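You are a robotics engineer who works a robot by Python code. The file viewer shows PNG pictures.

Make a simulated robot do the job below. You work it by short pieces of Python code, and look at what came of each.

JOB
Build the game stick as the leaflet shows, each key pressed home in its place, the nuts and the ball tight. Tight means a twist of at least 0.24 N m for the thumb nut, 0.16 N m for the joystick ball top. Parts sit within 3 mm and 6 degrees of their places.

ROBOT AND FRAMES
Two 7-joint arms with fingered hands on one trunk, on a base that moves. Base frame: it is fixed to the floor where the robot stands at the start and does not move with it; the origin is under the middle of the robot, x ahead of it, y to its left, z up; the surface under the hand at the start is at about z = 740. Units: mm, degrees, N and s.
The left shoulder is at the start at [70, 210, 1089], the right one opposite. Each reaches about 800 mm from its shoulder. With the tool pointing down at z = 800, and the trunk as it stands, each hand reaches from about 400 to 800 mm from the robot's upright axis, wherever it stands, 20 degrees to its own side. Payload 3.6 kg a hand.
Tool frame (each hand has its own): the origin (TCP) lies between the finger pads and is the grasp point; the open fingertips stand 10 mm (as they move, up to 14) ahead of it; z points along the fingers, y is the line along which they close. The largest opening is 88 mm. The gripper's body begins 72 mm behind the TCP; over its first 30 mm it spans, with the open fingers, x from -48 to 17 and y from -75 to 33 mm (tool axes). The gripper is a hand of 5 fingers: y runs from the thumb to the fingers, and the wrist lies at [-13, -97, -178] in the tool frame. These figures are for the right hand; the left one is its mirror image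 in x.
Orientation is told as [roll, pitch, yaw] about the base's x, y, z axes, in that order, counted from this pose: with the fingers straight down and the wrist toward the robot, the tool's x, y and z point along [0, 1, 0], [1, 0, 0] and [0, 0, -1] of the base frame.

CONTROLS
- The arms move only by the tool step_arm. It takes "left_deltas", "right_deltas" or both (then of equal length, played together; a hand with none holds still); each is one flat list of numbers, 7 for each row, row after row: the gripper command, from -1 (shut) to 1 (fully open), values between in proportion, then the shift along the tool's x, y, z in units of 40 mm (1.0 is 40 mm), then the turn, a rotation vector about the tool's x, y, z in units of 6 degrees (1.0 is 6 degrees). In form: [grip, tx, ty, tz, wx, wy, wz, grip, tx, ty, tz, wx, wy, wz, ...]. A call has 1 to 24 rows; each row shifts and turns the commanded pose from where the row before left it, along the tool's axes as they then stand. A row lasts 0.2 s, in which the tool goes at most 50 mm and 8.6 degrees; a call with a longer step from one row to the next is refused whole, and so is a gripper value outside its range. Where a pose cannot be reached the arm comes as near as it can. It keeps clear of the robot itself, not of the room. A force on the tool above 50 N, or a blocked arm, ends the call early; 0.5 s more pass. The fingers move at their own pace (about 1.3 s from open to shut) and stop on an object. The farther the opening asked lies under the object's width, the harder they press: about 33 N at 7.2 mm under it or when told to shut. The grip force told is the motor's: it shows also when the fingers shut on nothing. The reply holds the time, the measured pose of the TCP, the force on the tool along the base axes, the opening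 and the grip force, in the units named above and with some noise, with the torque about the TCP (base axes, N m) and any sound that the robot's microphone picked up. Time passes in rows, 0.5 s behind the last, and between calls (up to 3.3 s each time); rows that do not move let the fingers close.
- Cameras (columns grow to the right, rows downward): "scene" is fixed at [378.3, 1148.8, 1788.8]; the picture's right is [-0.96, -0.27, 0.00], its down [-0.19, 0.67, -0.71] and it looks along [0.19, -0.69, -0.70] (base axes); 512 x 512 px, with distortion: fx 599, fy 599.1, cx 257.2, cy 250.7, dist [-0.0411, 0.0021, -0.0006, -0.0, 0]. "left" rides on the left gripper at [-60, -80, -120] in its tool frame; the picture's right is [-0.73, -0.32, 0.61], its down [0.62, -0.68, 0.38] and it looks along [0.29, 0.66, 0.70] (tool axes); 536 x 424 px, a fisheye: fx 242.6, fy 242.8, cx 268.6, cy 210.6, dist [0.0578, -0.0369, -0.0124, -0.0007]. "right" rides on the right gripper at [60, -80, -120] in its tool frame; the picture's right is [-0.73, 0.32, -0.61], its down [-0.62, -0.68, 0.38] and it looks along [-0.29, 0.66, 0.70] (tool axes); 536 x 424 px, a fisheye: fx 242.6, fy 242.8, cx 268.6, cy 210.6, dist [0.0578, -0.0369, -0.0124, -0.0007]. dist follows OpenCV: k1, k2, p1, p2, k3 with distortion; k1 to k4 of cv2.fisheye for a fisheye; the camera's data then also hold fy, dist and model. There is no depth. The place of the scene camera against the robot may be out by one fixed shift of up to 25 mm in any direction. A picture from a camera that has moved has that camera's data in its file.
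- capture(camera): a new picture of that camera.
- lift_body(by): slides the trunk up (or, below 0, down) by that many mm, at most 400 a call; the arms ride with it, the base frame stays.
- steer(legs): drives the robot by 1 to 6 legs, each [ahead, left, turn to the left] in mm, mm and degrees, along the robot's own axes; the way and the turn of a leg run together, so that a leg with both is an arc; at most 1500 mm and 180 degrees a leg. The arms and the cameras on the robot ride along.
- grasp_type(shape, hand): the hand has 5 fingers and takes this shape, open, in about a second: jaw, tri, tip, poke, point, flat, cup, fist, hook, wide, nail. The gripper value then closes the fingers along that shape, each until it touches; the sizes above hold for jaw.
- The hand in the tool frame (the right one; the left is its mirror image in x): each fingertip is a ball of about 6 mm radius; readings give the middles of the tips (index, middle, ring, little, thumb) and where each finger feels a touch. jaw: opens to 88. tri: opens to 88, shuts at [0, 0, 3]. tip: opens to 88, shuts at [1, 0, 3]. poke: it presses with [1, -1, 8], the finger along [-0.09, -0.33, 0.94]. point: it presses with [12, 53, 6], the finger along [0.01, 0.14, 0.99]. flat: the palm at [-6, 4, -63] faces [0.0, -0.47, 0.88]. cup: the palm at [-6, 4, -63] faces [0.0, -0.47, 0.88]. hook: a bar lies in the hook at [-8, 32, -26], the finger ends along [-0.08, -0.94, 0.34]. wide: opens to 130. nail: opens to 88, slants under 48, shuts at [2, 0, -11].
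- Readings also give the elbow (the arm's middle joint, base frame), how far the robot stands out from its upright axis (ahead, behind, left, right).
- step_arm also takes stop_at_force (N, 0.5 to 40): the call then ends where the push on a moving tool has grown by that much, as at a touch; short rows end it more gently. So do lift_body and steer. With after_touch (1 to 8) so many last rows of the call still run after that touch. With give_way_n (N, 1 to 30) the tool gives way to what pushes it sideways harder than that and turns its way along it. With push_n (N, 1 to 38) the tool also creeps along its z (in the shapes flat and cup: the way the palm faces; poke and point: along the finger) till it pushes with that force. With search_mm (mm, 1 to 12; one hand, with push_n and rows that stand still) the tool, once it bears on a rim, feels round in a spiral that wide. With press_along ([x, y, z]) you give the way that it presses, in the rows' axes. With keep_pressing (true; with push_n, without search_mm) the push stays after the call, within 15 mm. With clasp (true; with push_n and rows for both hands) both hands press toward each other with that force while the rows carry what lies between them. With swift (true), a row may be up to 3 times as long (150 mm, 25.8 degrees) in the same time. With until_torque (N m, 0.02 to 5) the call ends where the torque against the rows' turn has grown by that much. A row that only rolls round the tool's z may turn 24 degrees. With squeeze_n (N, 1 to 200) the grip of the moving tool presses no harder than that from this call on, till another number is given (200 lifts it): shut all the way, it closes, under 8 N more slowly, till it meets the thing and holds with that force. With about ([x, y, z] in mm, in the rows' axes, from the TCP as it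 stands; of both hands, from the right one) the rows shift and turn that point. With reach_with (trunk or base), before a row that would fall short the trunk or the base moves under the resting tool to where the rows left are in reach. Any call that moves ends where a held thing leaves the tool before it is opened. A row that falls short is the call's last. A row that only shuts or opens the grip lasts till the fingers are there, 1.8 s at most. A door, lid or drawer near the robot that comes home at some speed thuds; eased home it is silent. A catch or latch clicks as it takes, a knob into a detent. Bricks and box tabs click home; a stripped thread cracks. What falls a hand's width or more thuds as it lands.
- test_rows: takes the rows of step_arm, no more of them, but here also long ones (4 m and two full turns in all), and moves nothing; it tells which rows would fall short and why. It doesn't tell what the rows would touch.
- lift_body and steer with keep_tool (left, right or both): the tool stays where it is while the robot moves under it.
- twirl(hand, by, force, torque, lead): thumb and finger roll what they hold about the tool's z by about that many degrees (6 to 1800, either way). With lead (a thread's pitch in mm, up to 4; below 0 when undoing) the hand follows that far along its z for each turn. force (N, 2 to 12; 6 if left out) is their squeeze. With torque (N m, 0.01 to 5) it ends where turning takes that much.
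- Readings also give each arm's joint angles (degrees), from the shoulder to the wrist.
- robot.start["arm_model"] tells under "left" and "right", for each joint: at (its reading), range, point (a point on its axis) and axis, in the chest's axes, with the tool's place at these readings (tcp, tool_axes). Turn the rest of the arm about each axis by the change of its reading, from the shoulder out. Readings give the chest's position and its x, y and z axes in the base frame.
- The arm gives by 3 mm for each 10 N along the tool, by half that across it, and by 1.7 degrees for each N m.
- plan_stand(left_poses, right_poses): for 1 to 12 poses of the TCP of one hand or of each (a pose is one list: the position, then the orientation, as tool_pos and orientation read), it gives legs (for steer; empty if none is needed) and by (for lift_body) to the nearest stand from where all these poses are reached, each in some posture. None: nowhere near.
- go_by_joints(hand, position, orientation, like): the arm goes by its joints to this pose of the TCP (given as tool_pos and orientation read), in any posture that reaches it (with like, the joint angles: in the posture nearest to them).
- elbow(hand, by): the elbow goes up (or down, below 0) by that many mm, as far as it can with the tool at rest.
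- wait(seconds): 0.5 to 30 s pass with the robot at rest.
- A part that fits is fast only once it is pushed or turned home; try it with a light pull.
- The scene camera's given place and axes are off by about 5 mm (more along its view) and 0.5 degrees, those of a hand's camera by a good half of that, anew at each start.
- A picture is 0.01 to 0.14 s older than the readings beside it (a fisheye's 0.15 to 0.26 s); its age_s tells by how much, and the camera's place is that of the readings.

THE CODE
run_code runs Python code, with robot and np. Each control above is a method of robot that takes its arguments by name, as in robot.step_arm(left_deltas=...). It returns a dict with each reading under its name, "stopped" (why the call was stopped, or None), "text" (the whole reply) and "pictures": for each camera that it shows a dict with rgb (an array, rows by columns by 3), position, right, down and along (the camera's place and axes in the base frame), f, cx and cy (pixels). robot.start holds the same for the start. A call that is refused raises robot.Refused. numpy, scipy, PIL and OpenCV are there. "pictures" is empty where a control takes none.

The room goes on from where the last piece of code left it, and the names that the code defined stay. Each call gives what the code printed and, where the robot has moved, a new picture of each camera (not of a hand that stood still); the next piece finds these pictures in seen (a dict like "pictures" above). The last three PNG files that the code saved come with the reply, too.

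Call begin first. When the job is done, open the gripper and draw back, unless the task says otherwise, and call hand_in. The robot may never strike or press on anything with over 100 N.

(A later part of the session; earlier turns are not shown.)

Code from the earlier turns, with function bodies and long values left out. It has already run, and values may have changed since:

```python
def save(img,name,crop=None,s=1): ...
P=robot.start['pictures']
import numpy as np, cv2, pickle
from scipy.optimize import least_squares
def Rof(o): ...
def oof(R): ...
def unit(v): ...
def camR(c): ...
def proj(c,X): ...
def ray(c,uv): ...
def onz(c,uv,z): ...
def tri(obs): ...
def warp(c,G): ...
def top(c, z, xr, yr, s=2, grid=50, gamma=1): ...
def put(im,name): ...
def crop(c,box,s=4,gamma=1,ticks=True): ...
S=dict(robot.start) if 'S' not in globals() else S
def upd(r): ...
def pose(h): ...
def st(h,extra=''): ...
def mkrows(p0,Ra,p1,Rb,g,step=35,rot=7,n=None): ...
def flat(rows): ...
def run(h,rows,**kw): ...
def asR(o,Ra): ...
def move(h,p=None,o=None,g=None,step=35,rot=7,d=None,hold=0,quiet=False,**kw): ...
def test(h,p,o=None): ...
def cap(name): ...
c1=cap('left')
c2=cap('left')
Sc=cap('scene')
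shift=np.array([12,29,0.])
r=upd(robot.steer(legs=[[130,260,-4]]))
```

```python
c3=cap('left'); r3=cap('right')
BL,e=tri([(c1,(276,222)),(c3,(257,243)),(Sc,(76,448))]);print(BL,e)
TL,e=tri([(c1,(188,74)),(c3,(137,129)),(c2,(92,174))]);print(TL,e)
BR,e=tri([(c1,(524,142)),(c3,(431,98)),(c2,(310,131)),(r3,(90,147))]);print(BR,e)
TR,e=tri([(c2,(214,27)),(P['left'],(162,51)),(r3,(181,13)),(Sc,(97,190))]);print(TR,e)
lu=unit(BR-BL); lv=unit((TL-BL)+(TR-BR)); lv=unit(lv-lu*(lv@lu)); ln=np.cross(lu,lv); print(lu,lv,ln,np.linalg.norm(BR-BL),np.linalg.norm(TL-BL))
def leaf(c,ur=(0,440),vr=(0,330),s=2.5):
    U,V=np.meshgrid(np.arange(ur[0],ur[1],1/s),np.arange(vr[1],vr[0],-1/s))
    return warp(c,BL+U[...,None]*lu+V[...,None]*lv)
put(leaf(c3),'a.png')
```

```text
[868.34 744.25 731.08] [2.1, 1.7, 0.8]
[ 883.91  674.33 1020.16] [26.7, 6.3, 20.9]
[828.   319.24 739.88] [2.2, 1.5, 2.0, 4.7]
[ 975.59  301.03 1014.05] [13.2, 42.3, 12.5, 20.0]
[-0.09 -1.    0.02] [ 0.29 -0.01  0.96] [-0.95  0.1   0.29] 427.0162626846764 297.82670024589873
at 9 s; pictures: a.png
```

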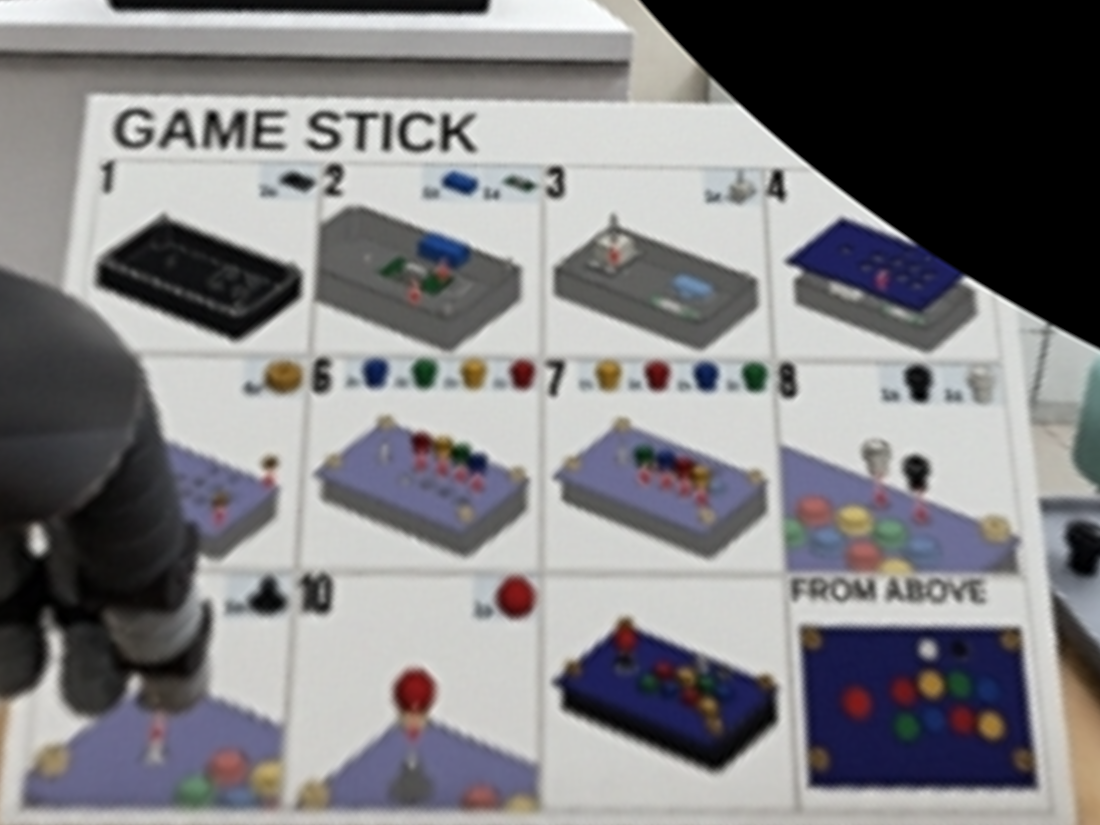

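```python
BL=np.array([868.3,744.3,736]);BR=np.array([828,319.2,738])
lu=unit(BR-BL); back=np.cross([0,0,1],lu)
def f(x):
    v=x[0]*(np.cos(x[1])*np.array([0,0,1])+np.sin(x[1])*back)
    return np.r_[proj(c1,BL+v)-(188,74),proj(c3,BL+v)-(137,129),proj(c2,BR+v)-(214,27),proj(P['left'],BR+v)-(162,51),proj(r3,BR+v)-(181,13),proj(Sc,BR+v)-(97,190)]
s=least_squares(f,[330,.4],loss='soft_l1');print(s.x,np.degrees(s.x[1]),s.fun)
lv=np.cos(s.x[1])*np.array([0,0,1])+np.sin(s.x[1])*back; ln=np.cross(lu,lv)
put(leaf(c3),'a.png');put(leaf(c2),'b.png')
```

```text
[307.6    0.51] 29.49367246441336 [ 0.39  0.3  -0.31  0.1  -1.39 -1.47  4.61 21.31  4.63  1.07  2.02 -4.84]
at 9 s; pictures: a.png, b.png
```

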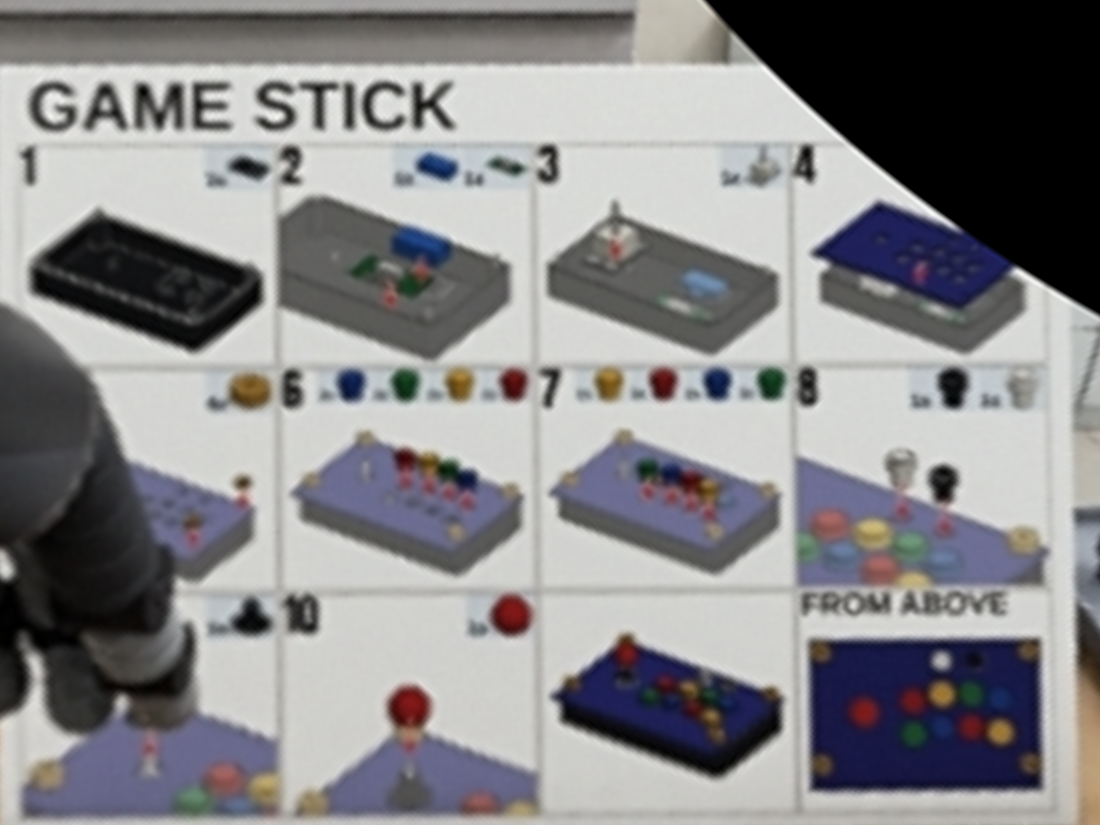

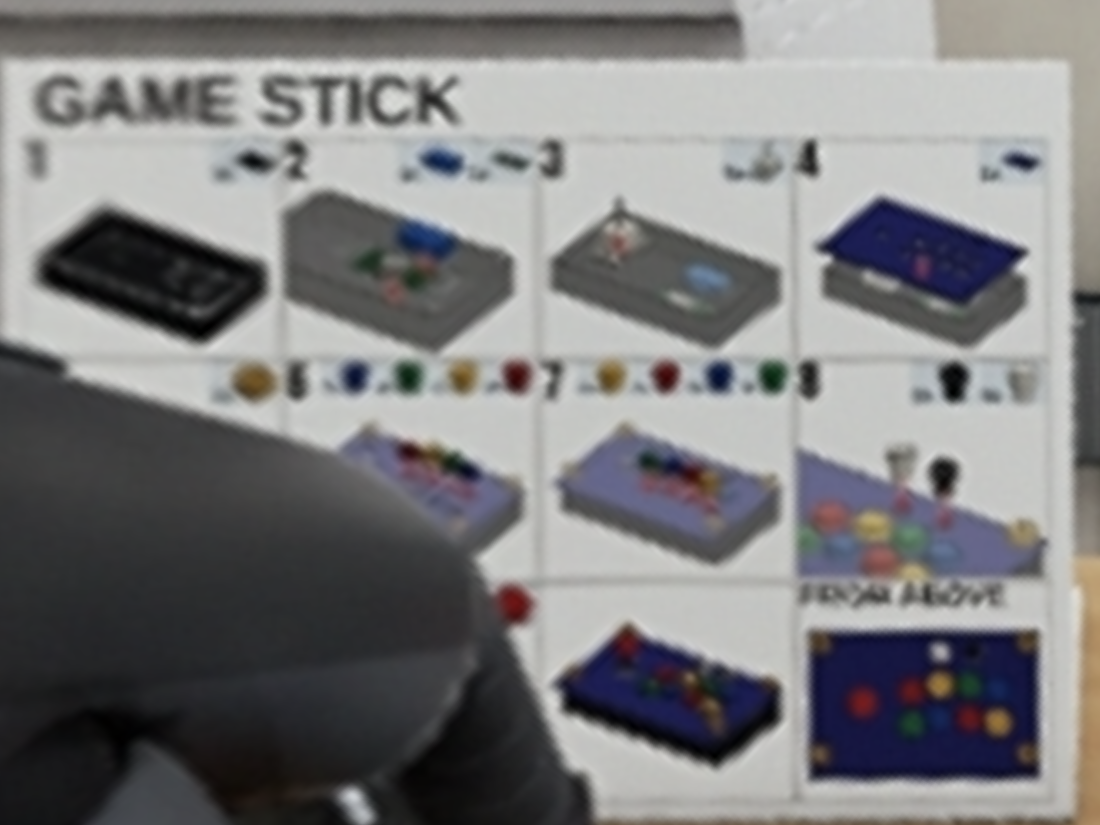

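```python
def camof(h,p,R):
    sx=-1 if h=='left' else 1
    c=dict(robot.start['pictures'][h]); c.pop('rgb')
    c['position']=p+R@np.array([60*sx,-80,-120.])
    Rt=Rof(robot.start[h+'_orientation']); M=camR(robot.start['pictures'][h])@Rt
    M=M@R.T; c['right'],c['down'],c['along']=M
    return c
box=np.array([[x,y,z] for x in (-20,48) for y in (-60,65) for z in (10,-110)])
def leafclear(p,R): return ((box@R.T+p-BL)@ln).min()
T=BL+190*lu+225*lv
for o in ([0,-15,35],[0,0,30],[0,-10,40],[0,-20,40],[15,-10,35],[-15,-10,35]):
    R=Rof(o)
    for d in (130,150):
        cp=T+ln*d; p=cp-R@np.array([-60,-80,-120.])
        print(o,d,p,leafclear(p,R).round(),proj(camof('left',p,R),np.array([T-lu*70,T,T+lu*100])).ravel())
```

```text
[0, -15, 35] 130 [902.35 666.96 901.53] -6.0 [ 333.27  123.14  449.64   81.88 2458.17 -834.9 ]
[0, -15, 35] 150 [885.03 668.65 911.37] 14.0 [ 346.6   117.78  449.64   81.88 2442.24 -867.67]
[0, 0, 30] 130 [887.31 647.63 876.73] -16.0 [  273.41    86.97   391.07    40.11  2278.72 -1148.79]
[0, 0, 30] 150 [869.98 649.32 886.58] 4.0 [  286.58    80.61   391.07    40.11  2237.85 -1207.45]
[0, -10, 40] 130 [885.78 665.67 892.45] 3.0 [ 334.7    95.21  454.25   62.8  2478.73 -790.63]
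[0, -10, 40] 150 [868.45 667.36 902.29] 23.0 [ 348.47   90.45  454.25   62.8  2455.81 -839.83]
[0, -20, 40] 130 [898.49 676.34 911.33] 9.0 [ 363.55  128.19  479.68   92.76 2521.8  -689.35]
[0, -20, 40] 150 [881.16 678.03 921.18] 29.0 [ 377.16  123.46  479.68   92.76 2510.92 -716.17]
[15, -10, 35] 130 [875.79 683.78 911.77] 20.0 [  339.51    73.46   443.34    15.57  2203.11 -1254.56]
[15, -10, 35] 150 [858.46 685.46 921.61] 40.0 [  351.67    65.49   443.34    15.57  2175.3  -1290.62]
[-15, -10, 35] 130 [915.83 635.99 881.18] -31.0 [ 291.83  134.94  414.55  115.95 2586.4  -506.43]
[-15, -10, 35] 150 [898.51 637.68 891.03] -11.0 [305.79 132.19 414.55 115.95 542.23 119.75]
at 9 s; pictures: none, as the robot has not moved
```

```python
o=[0,-25,38];R=Rof(o)
T=BL+165*lu+225*lv
p=T+ln*160-R@np.array([-60,-80,-120.]);print(p,leafclear(p,R))
print(test('left',p+ln*60,o))
r=move('left',p+ln*60,o,g=-0.5)
r=move('left',p,o,step=15,stop_at_force=4)
c4=cap('left')
put(leaf(c4,(0,230),(170,290),5),'a.png')
r=move('left',p+lu*100,o,step=20)
c5=cap('left')
put(leaf(c5,(110,340),(170,290),5),'b.png')
```

```text
[884.56 706.24 936.44] 38.6288245012498
every row is in reach
left fingertips at the last pose, as now bent (base frame): [[871.0, 735.0, 985.0], [863.0, 747.0, 985.0], [853.0, 757.0, 988.0], [839.0, 762.0, 1001.0], [796.0, 683.0, 944.0]]
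 left t 11.2 p [830.7, 709.6, 965.8] o [0.0, -25.0, 37.8] F [-0.4, -0.4, -0.4] M [-0.01, 0.02, 0.01] gap 20.7 gf 0.1 stop: None
    | left joints allow a turn about the tool's z of: [100.0, -20.0]
 left t 14.4 p [884.8, 707.5, 938.0] o [-0.2, -25.0, 38.0] F [0.2, -0.2, 0.1] M [0.04, -0.02, 0.02] gap 20.7 gf 0.0 stop: None
    | left joints allow a turn about the tool's z of: [70.0, -40.0]
 left t 16.2 p [876.4, 605.8, 936.1] o [-0.3, -25.1, 38.4] F [-0.3, -0.5, -0.9] M [0.0, 0.01, 0.0] gap 20.7 gf 0.1 stop: None
    | left joints allow a turn about the tool's z of: [100.0, -10.0]
at 16 s; pictures: scene, left, a.png, b.png
```

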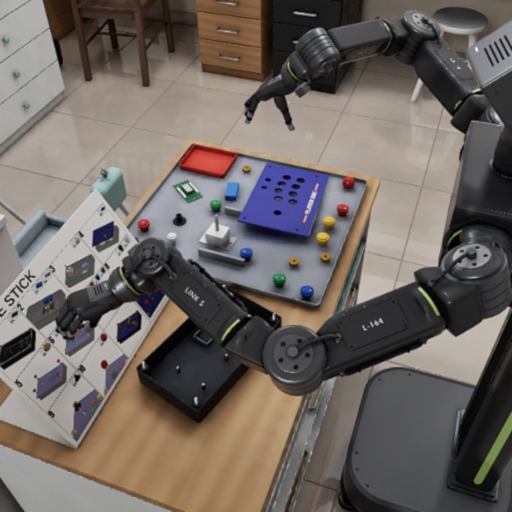

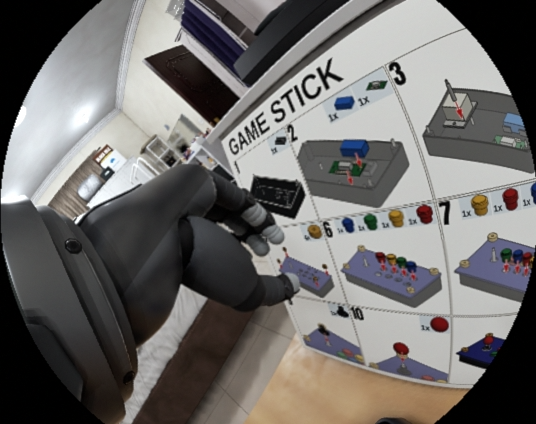

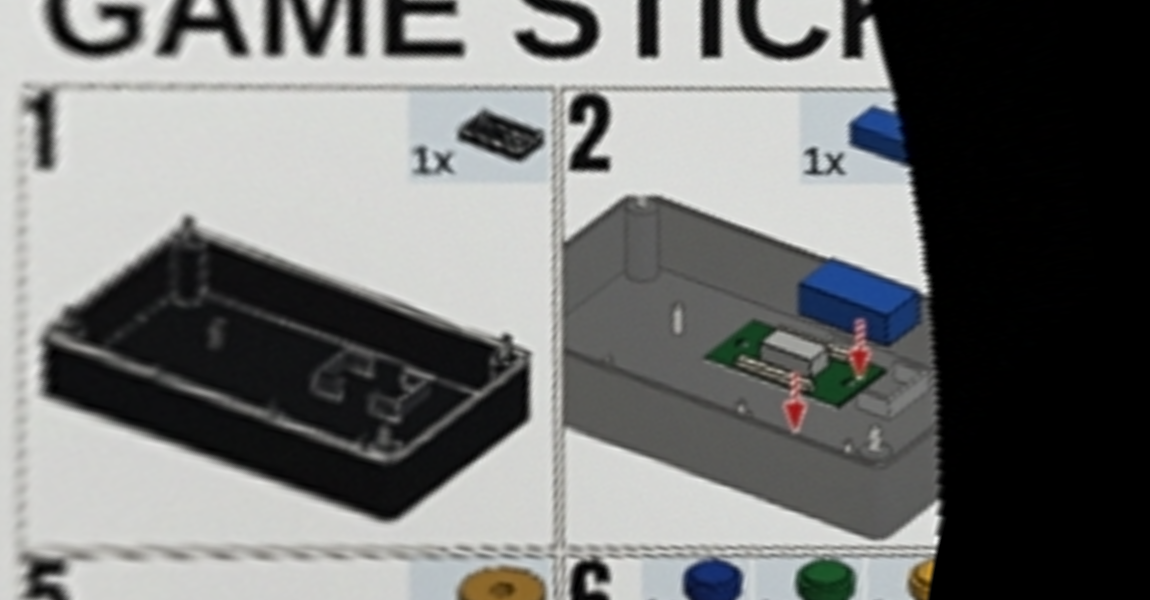

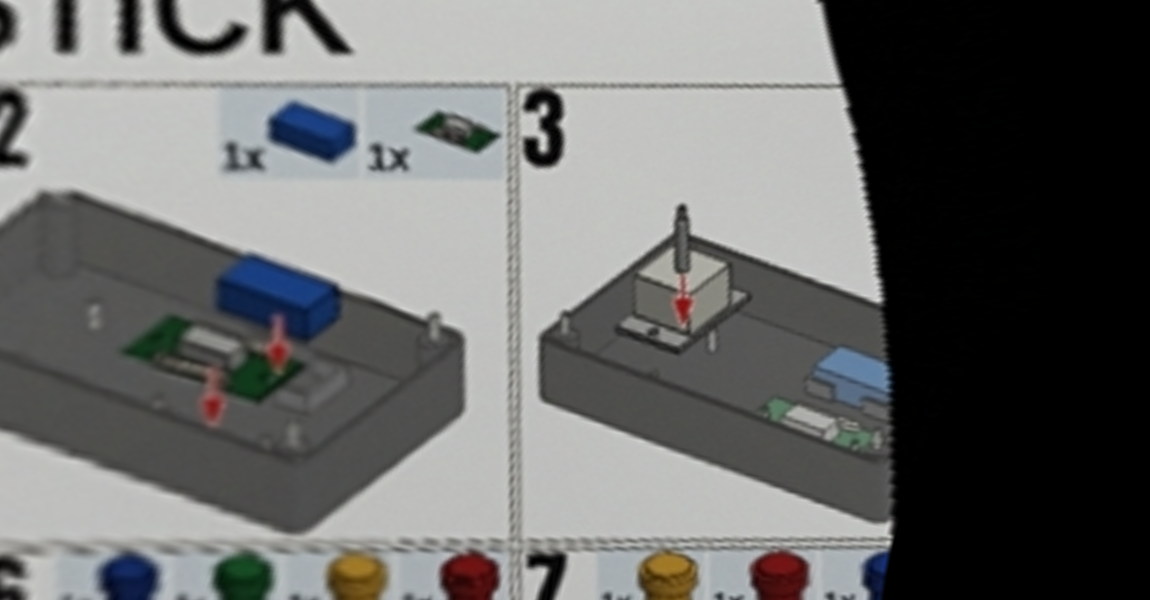

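```python
r=move('left',p+lu*215+ln*10,o,step=20)
c6=cap('left')
put(leaf(c6,(210,430),(90,290),5),'a.png')
r=move('left',p+lu*215+ln*15-lv*95,o,step=20)
c7=cap('left')
put(leaf(c7,(210,430),(0,190),5),'b.png')
r=move('left',p+lu*10+ln*15-lv*95,o,step=20)
c8=cap('left')
put(leaf(c8,(0,220),(0,190),5),'c.png')
```

```text
left t 18.0 p [855.1, 492.0, 942.6] o [0.0, -25.1, 37.9] F [-0.1, 0.3, 0.8] M [-0.02, -0.01, 0.03] gap 20.7 gf 0.0 stop: None
    | left joints allow a turn about the tool's z of: [130.0, -40.0]
 left t 20.1 p [805.5, 498.5, 863.1] o [0.1, -24.8, 38.0] F [0.1, 0.7, -0.6] M [-0.01, 0.01, 0.0] gap 20.7 gf 0.0 stop: None
    | left joints allow a turn about the tool's z of: [70.0, -40.0]
 left t 22.9 p [822.5, 703.8, 861.5] o [0.0, -24.7, 38.0] F [-0.2, -1.0, -0.1] M [0.0, 0.01, 0.01] gap 20.7 gf 0.1 stop: None
    | left joints allow a turn about the tool's z of: [50.0, -80.0]
at 23 s; pictures: scene, left, a.png, b.png, c.png
```

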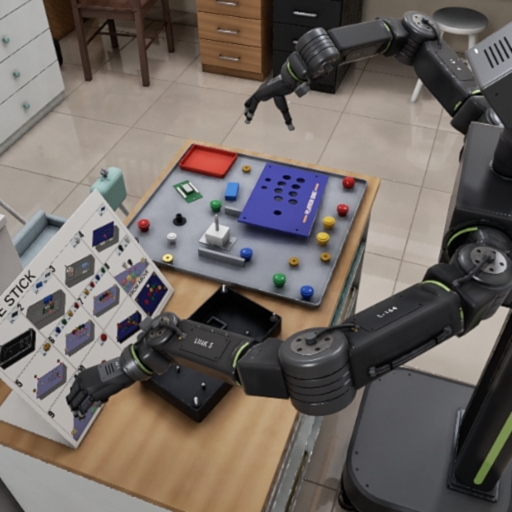

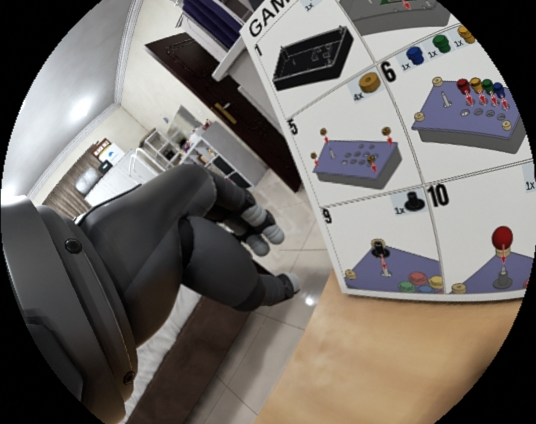

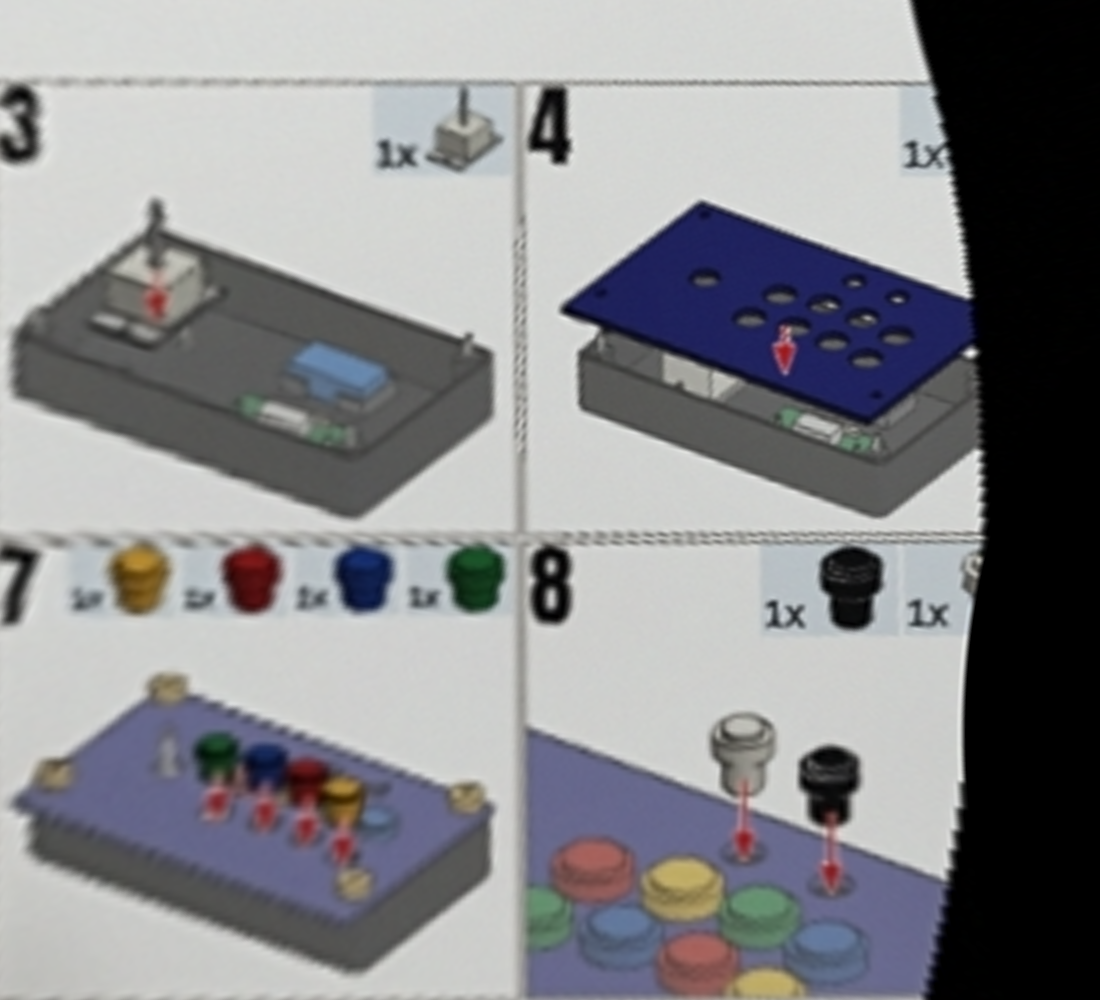

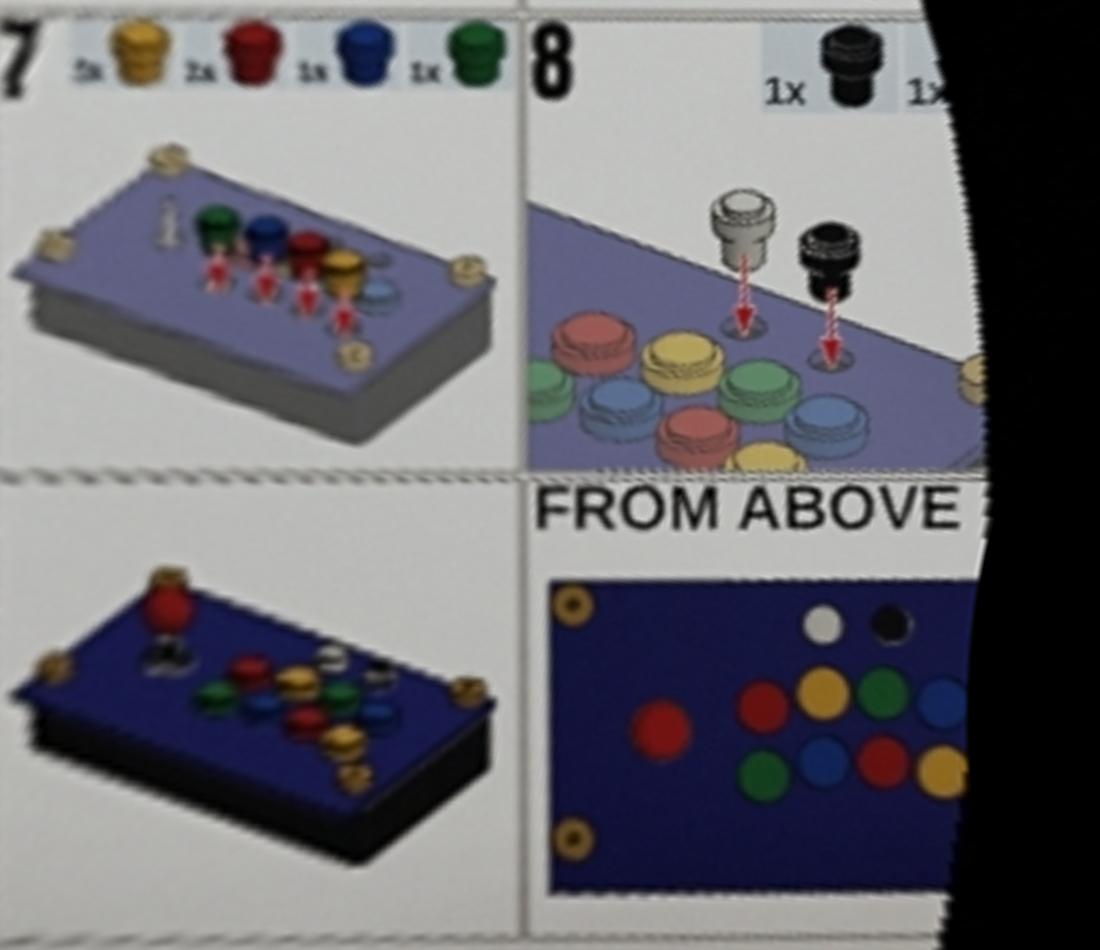

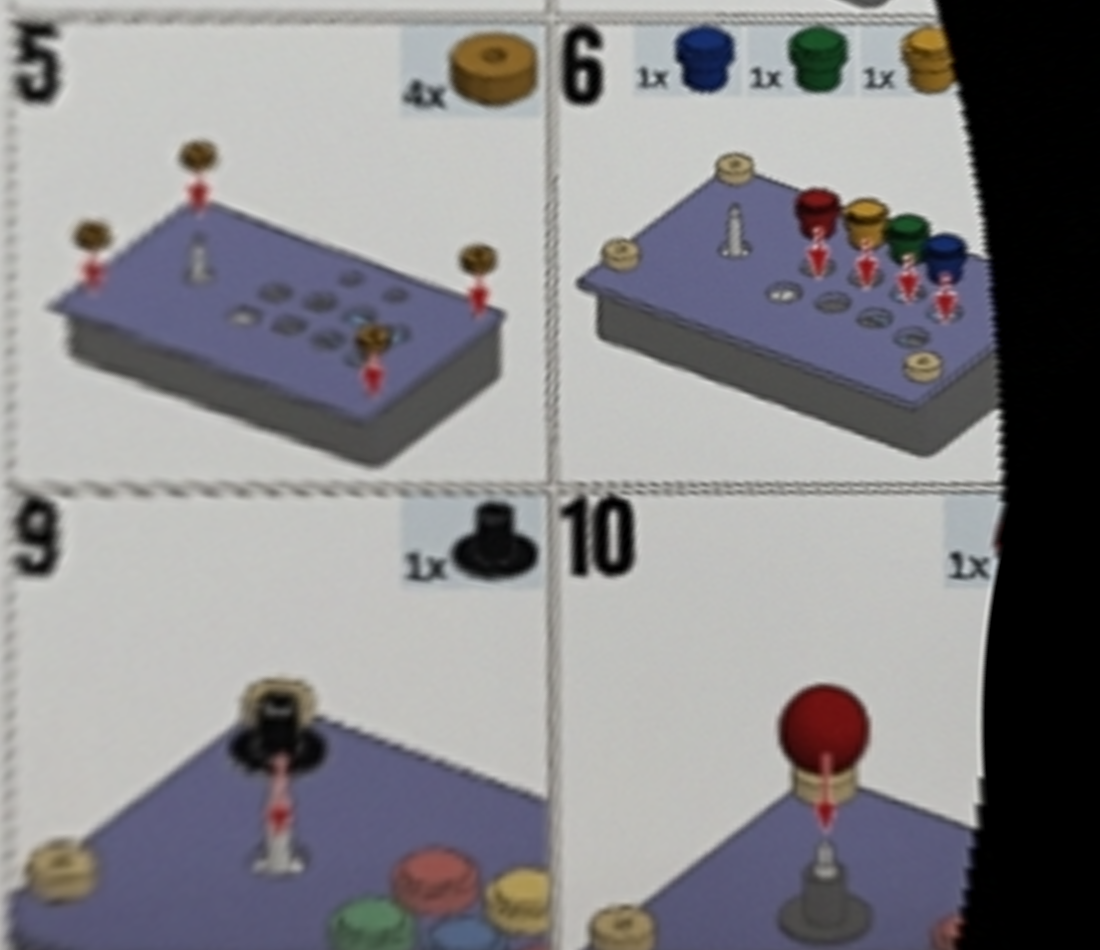

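```python
import time; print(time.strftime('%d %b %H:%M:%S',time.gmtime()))
r=move('left',[740,660,930],[0,-15,20])
r=move('left',[660,560,900],[0,0,-10],g=1)
for i in range(5):
    r=upd(robot.wait(seconds=0.5)); c=cap('left')
    print(S['left_tool_pos'],S['left_orientation'],c['position'],c['along']*100,S['robot x, y, heading'],S['chest position'])
for c in (c1,c2,c3,c4,c5,c6,c7,c8,c):
    print(c['tR'].T@(c['position']-c['tp']), (camR(c)@c['tR']).ravel()*100)
c9=c
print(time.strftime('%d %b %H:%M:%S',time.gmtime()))
```

```text
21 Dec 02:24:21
 left t 24.4 p [743.2, 660.2, 928.7] o [0.5, -15.3, 20.2] F [0.3, 0.1, -0.8] M [-0.02, 0.0, 0.02] gap 20.7 gf 0.0 stop: None
    | left joints allow a turn about the tool's z of: [120.0, -70.0]
 left t 26.2 p [658.1, 557.9, 901.0] o [-0.2, 0.0, -10.4] F [-1.1, 0.2, 0.1] M [0.02, 0.02, -0.02] gap 85.9 gf 0.1 stop: None
    | left joints allow a turn about the tool's z of: [100.0, -80.0]
[658.0, 558.7, 901.7] [-0.1, -0.1, -10.5] [ 568.5  515.1 1020.5] [ 69.92  16.42 -69.59] [137.6, 252.0, -4.1] [141.1, 256.3, 1092.5]
[658.0, 558.7, 901.7] [-0.1, -0.1, -10.5] [ 568.5  515.1 1020.5] [ 69.92  16.44 -69.58] [137.6, 252.0, -4.1] [141.1, 256.2, 1092.5]
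[658.0, 558.7, 901.7] [-0.1, -0.1, -10.5] [ 568.6  515.1 1020.5] [ 69.92  16.44 -69.58] [137.6, 252.0, -4.1] [141.1, 256.2, 1092.5]
[658.0, 558.7, 901.7] [-0.1, -0.1, -10.5] [ 568.6  515.1 1020.5] [ 69.92  16.44 -69.58] [137.6, 252.0, -4.1] [141.1, 256.2, 1092.5]
[658.0, 558.7, 901.7] [-0.1, -0.1, -10.5] [ 568.6  515.1 1020.5] [ 69.92  16.44 -69.58] [137.6, 252.0, -4.1] [141.1, 256.2, 1092.5]
[ -58.58  -78.36 -119.82] [-72.33 -32.54  60.9   62.65 -68.01  38.07  29.04  65.69  69.58]
[ -60.08  -78.63 -118.94] [-72.54 -32.31  60.78  62.41 -68.12  38.27  29.04  65.69  69.58]
[ -58.06  -80.61 -119.89] [-72.7  -32.24  60.63  62.28 -68.15  38.44  28.93  65.7   69.62]
[ -59.88  -79.29 -117.75] [-72.63 -32.17  60.75  62.32 -68.11  38.43  29.01  65.77  69.52]
[ -59.77  -78.93 -118.27] [-72.46 -32.17  60.95  62.42 -68.13  38.25  29.22  65.76  69.44]
[ -59.85  -78.52 -118.17] [-72.6  -32.36  60.68  62.31 -68.29  38.13  29.1   65.5   69.74]
[ -59.38  -81.34 -119.31] [-72.64 -32.22  60.71  62.37 -68.01  38.53  28.88  65.85  69.5 ]
[ -59.63  -79.56 -118.6 ] [-72.64 -32.18  60.73  62.34 -68.05  38.51  28.93  65.83  69.5 ]
[ -59.37  -79.75 -118.84] [-72.8  -32.09  60.58  62.11 -68.29  38.46  29.03  65.63  69.64]
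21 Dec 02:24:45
at 29 s; pictures: scene, left
```

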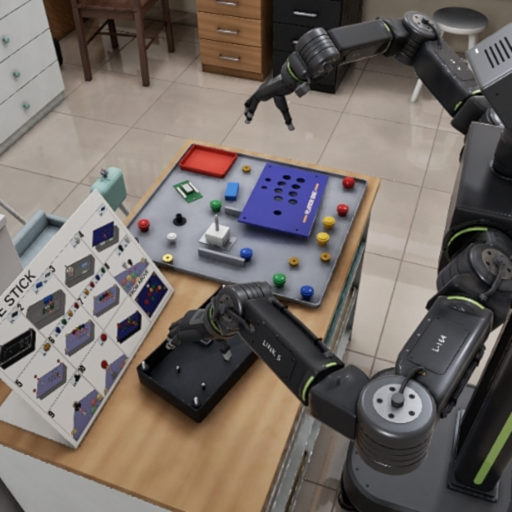

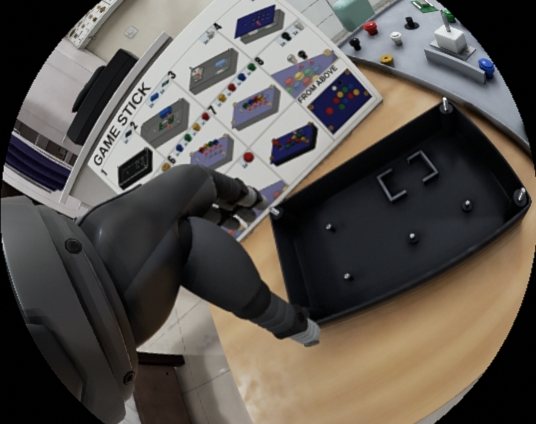

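```python
calR=[]
views=[([690,-100,930],[0,0,0]),([650,-140,890],[0,0,25]),([700,-60,890],[0,0,-25]),([640,-60,880],[0,0,-5]),([700,-120,900],[0,-15,10]),([640,-130,900],[-15,0,0]),([680,-30,900],[15,0,10]),([640,-90,910],[0,12,45]),([720,-40,900],[0,-10,-40])]
for p,o in views:
    t=test('right',p,o)
    if not t.startswith('every'): print(p,o,t); continue
    r=move('right',p,o,hold=2,quiet=True); upd(robot.wait(seconds=0.5)); c=cap('right'); calR.append(c)
    print(p,o,c['tp'],oof(c['tR']),c['tR'].T@(c['position']-c['tp']))
put(np.vstack([np.hstack([c['rgb'] for c in (calR+calR)[i:i+3]]) for i in (0,3,6)]),'a.png')
```

```text
[690, -100, 930] [0, 0, 0] [ 687.2 -100.2  929.9] [ 0.2 -0.1 -0.1] [  58.08  -79.19 -120.44]
[650, -140, 890] [0, 0, 25] right hand would fall short: row 3, 4 (row 3: joint 7 at its end (1 is at the shoulder); short by 5.0 mm and 2.0 degrees; another posture of the arm reaches the last pose; with reach_with the robot looks for a place from which the rows are in reach)
right fingertips at the last pose, as now bent (base frame): [[693.0, -115.0, 889.0], [700.0, -127.0, 888.0], [706.0, -140.0, 891.0], [710.0, -152.0, 907.0], [606.0, -162.0, 890.0]]
[700, -60, 890] [0, 0, -25] [701.3 -59.8 891.8] [ -0.2   0.2 -25. ] [  56.91  -80.01 -121.52]
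[640, -60, 880] [0, 0, -5] [640.1 -60.9 878.2] [-0.2 -0.4 -4.9] [  59.16  -80.35 -120.77]
[700, -120, 900] [0, -15, 10] [ 699.  -119.1  901.4] [  0.1 -14.6   9.7] [  56.75  -79.89 -120.12]
[640, -130, 900] [-15, 0, 0] [ 640.8 -131.3  899.7] [-15.   -0.1   0.1] [  58.92  -80.27 -119.88]
[680, -30, 900] [15, 0, 10] [680.4 -28.7 899. ] [15.1 -0.4 10.2] [  57.86  -81.13 -119.94]
[640, -90, 910] [0, 12, 45] right hand would fall short: row 3, 4, 5, 6 (row 3: joint 7 at its end (1 is at the shoulder); short by 11.0 mm and 6.0 degrees; another posture of the arm reaches the last pose; with reach_with the robot looks for a place from which the rows are in reach)
right fingertips at the last pose, as now bent (base frame): [[669.0, -54.0, 898.0], [680.0, -63.0, 897.0], [690.0, -72.0, 900.0], [700.0, -81.0, 916.0], [604.0, -126.0, 920.0]]
[720, -40, 900] [0, -10, -40] [719.  -39.9 900.4] [ -0.2  -9.5 -40. ] [  58.47  -79.35 -118.83]
at 44 s; pictures: scene, right, a.png
```

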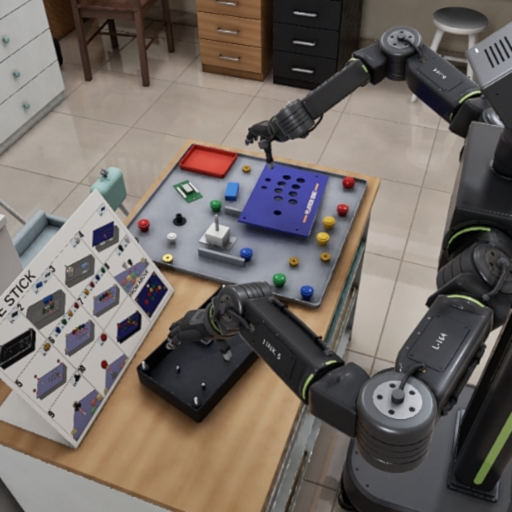

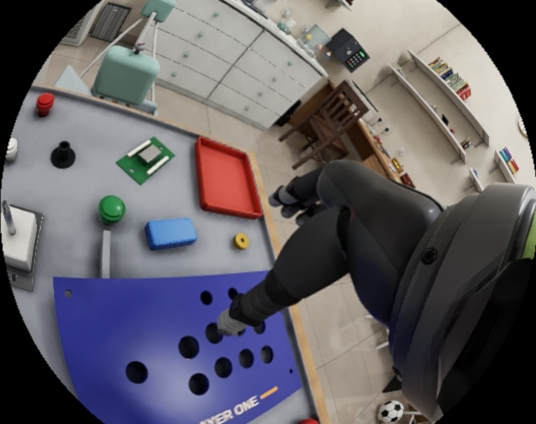

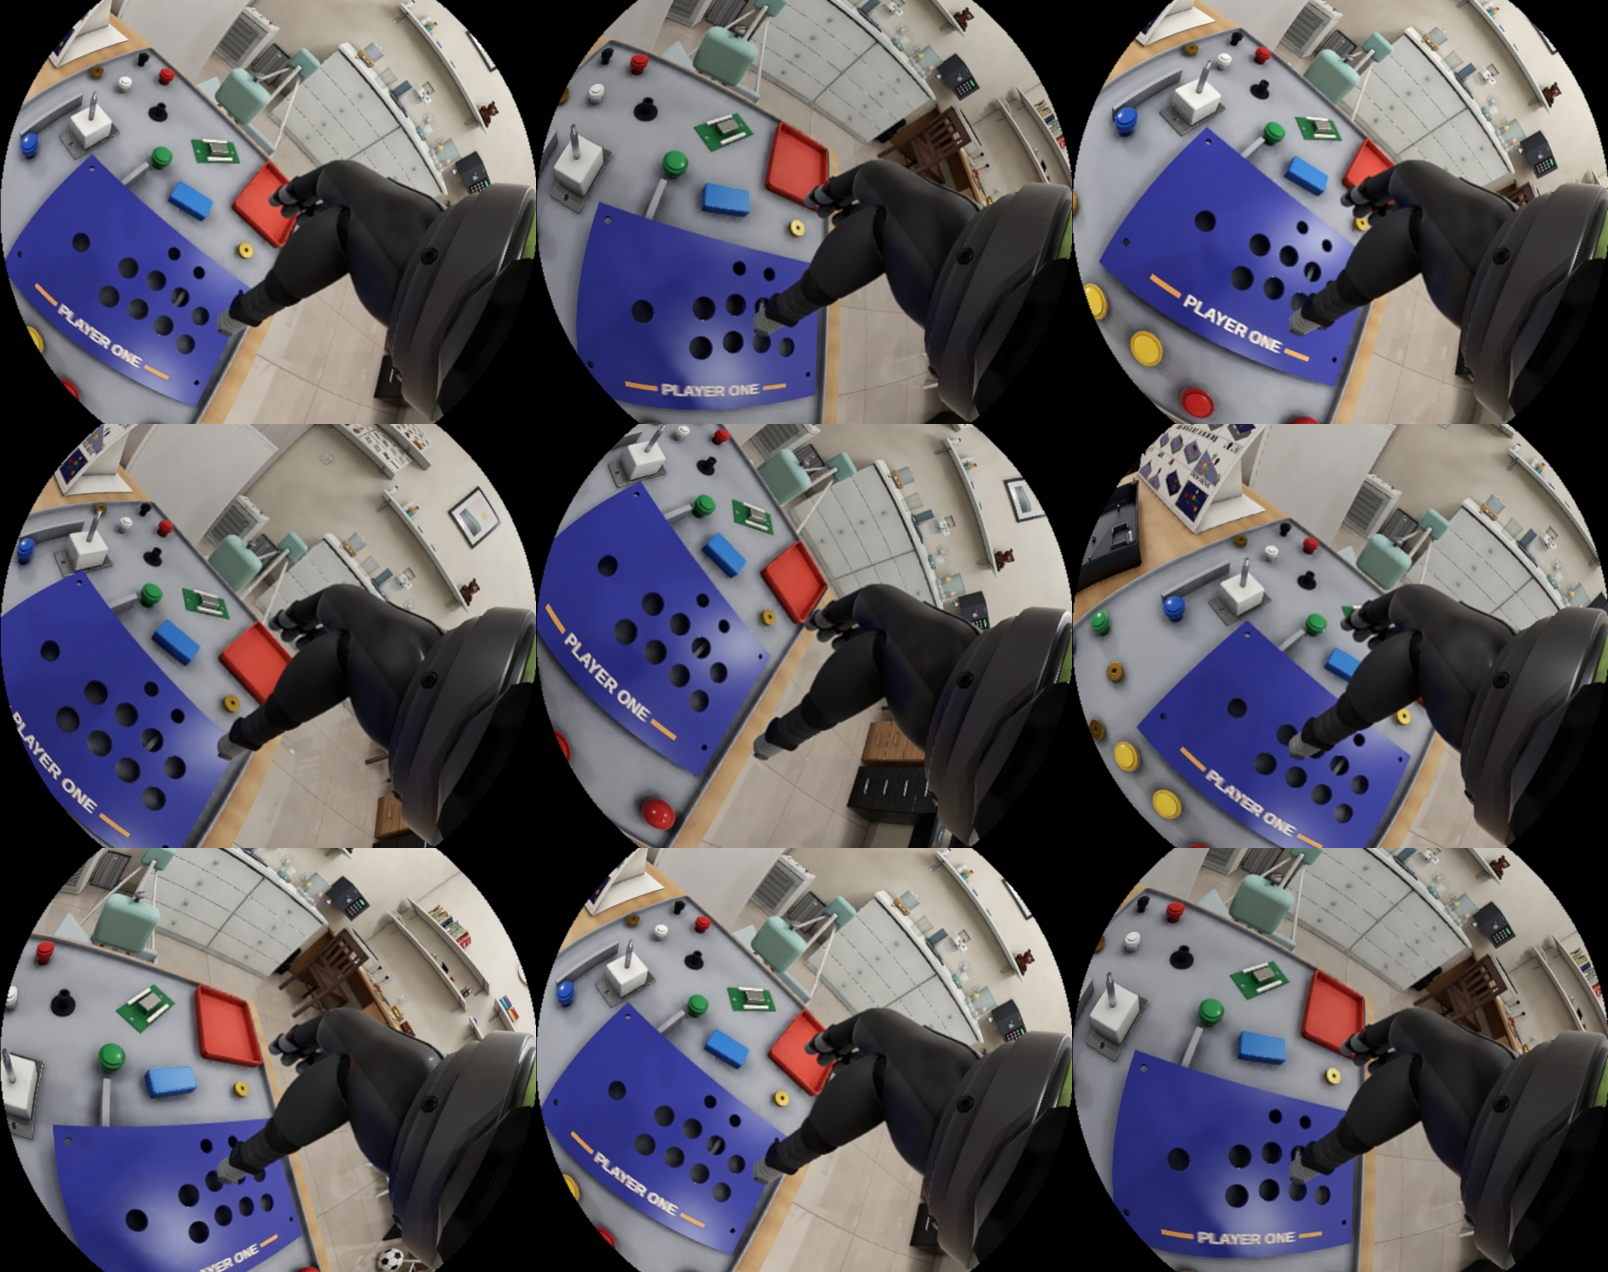

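```python
r=move('right',[620,-80,1000],[0,0,-4])
r=move('left',[640,460,950],[0,0,-4])
r=upd(robot.steer(legs=[[0,-380,0]])); print(S['robot x, y, heading'],S['stopped'])
calL=[]
views=[([690,20,930],[0,0,0]),([650,60,890],[0,0,-25]),([700,-20,890],[0,0,25]),([640,-20,880],[0,0,5]),([700,40,900],[0,-15,-10]),([640,50,900],[15,0,0]),([680,-50,900],[-15,0,-10]),([640,30,900],[0,8,-45]),([720,-40,900],[0,-10,40])]
for p,o in views:
    t=test('left',p,o)
    if not t.startswith('every'): print(p,o,t); continue
    r=move('left',p,o,hold=2,quiet=True); upd(robot.wait(seconds=0.5)); c=cap('left'); calL.append(c)
    print(p,o,c['tp'],oof(c['tR']),c['tR'].T@(c['position']-c['tp']))
put(np.vstack([np.hstack([c['rgb'] for c in (calL+calL)[i:i+3]]) for i in (0,3,6)]),'a.png')
```

```text
right t 46.3 p [619.4, -80.8, 1000.9] o [-0.1, -0.3, -3.9] F [0.4, 0.6, -0.4] M [-0.01, 0.03, 0.01] gap 87.5 gf 0.0 stop: None
    | right joints allow a turn about the tool's z of: [60.0, -20.0]
 left t 47.7 p [639.9, 461.6, 948.9] o [0.1, 0.1, -3.7] F [-0.2, -0.1, -0.4] M [-0.02, 0.02, 0.0] gap 85.9 gf 0.1 stop: None
    | left joints allow a turn about the tool's z of: [120.0, -80.0]
[114.1, -122.9, -3.9] None
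[690, 20, 930] [0, 0, 0] [690.3  17.9 929.7] [-0.2 -0.1 -0.2] [ -59.5   -78.28 -120.63]
[650, 60, 890] [0, 0, -25] [649.7  58.6 891.8] [  0.1   0.  -25. ] [ -58.63  -79.81 -119.6 ]
[700, -20, 890] [0, 0, 25] [700.  -19.4 888.9] [ 0.2 -0.1 24.9] [ -60.31  -77.48 -120.45]
[640, -20, 880] [0, 0, 5] [640.5 -18.3 878.5] [-0.1 -0.3  5.3] [ -60.25  -78.56 -119.91]
[700, 40, 900] [0, -15, -10] [700.6  38.4 902. ] [  0.  -14.5 -10.1] [ -58.88  -80.06 -117.9 ]
[640, 50, 900] [15, 0, 0] [640.   49.3 898.4] [14.8 -0.1 -0.1] [ -60.28  -80.47 -120.43]
[680, -50, 900] [-15, 0, -10] [681.9 -50.1 901.6] [-14.9   0.1  -9.9] [ -58.62  -81.22 -118.36]
[640, 30, 900] [0, 8, -45] [638.1  29.8 898.4] [ -0.2   8.  -45.1] [ -59.15  -79.89 -120.35]
[720, -40, 900] [0, -10, 40] [720.4 -39.  901. ] [  0.  -10.1  39.9] [ -59.95  -80.65 -120.71]
at 72 s; pictures: scene, right, left, a.png
```

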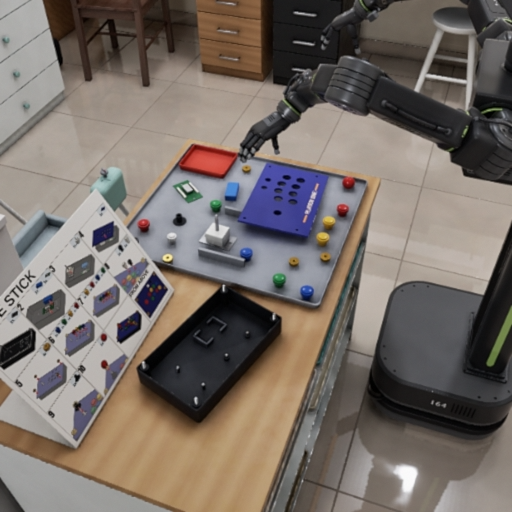

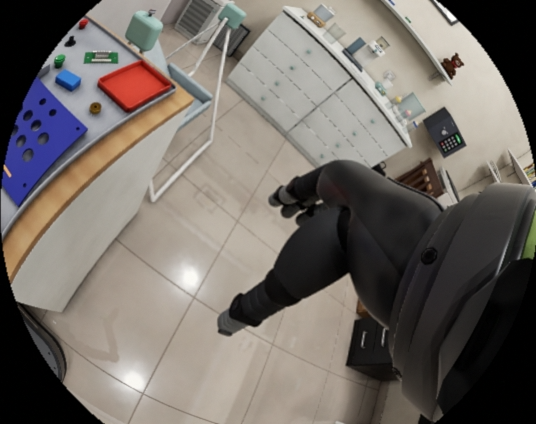

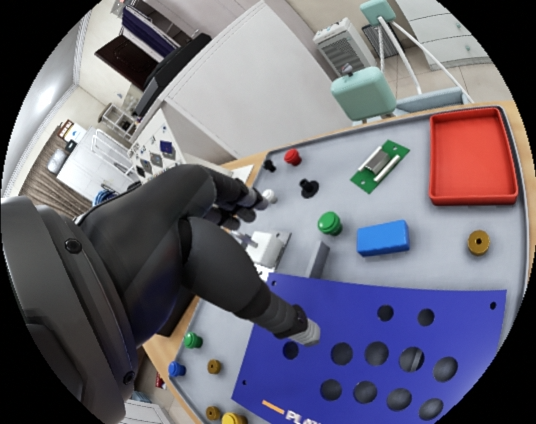

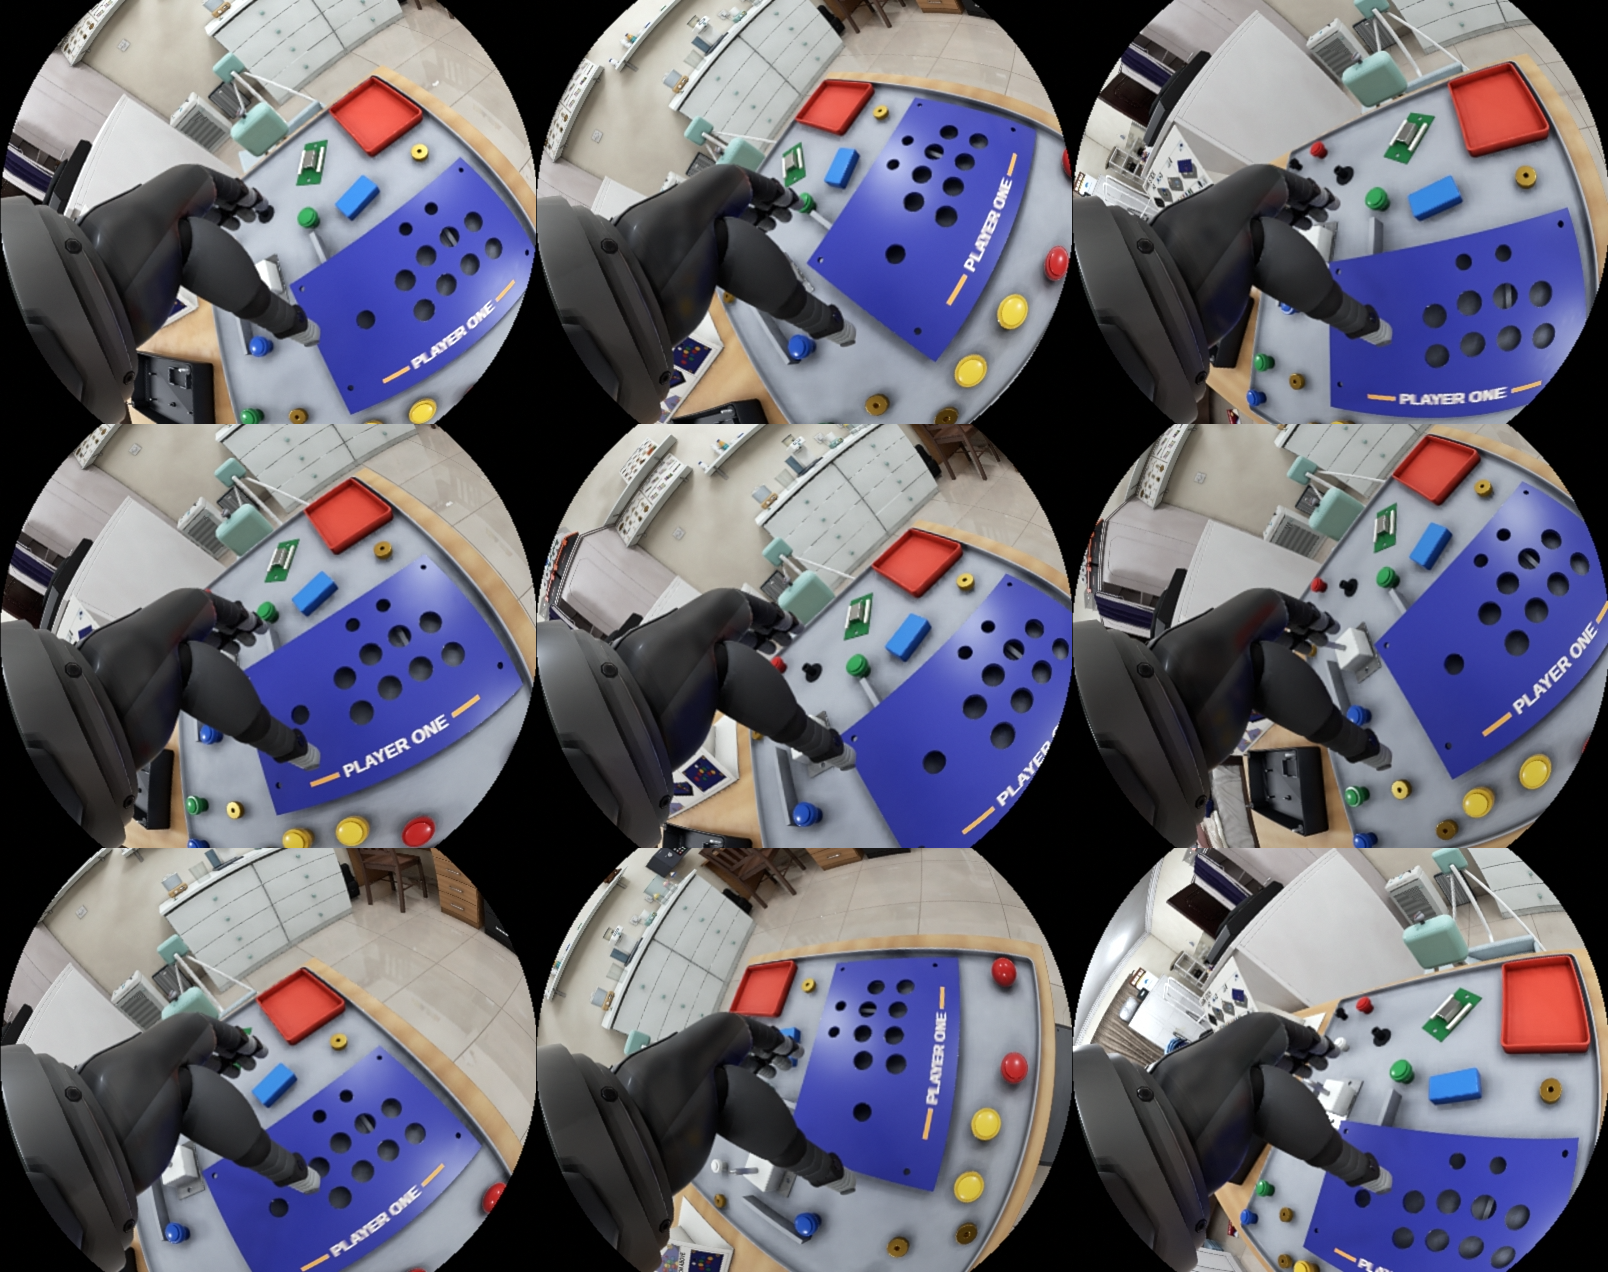

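```python
pickle.dump((calL,calR),open('cal.pkl','wb'))
put(np.vstack([np.hstack([top(c,772,(550,770),(-200,110),2.2) for c in pair]) for pair in ([calL[0],calL[7]],[calR[0],calR[4]])]),'a.png')
```

```text
at 72 s; pictures: a.png
```

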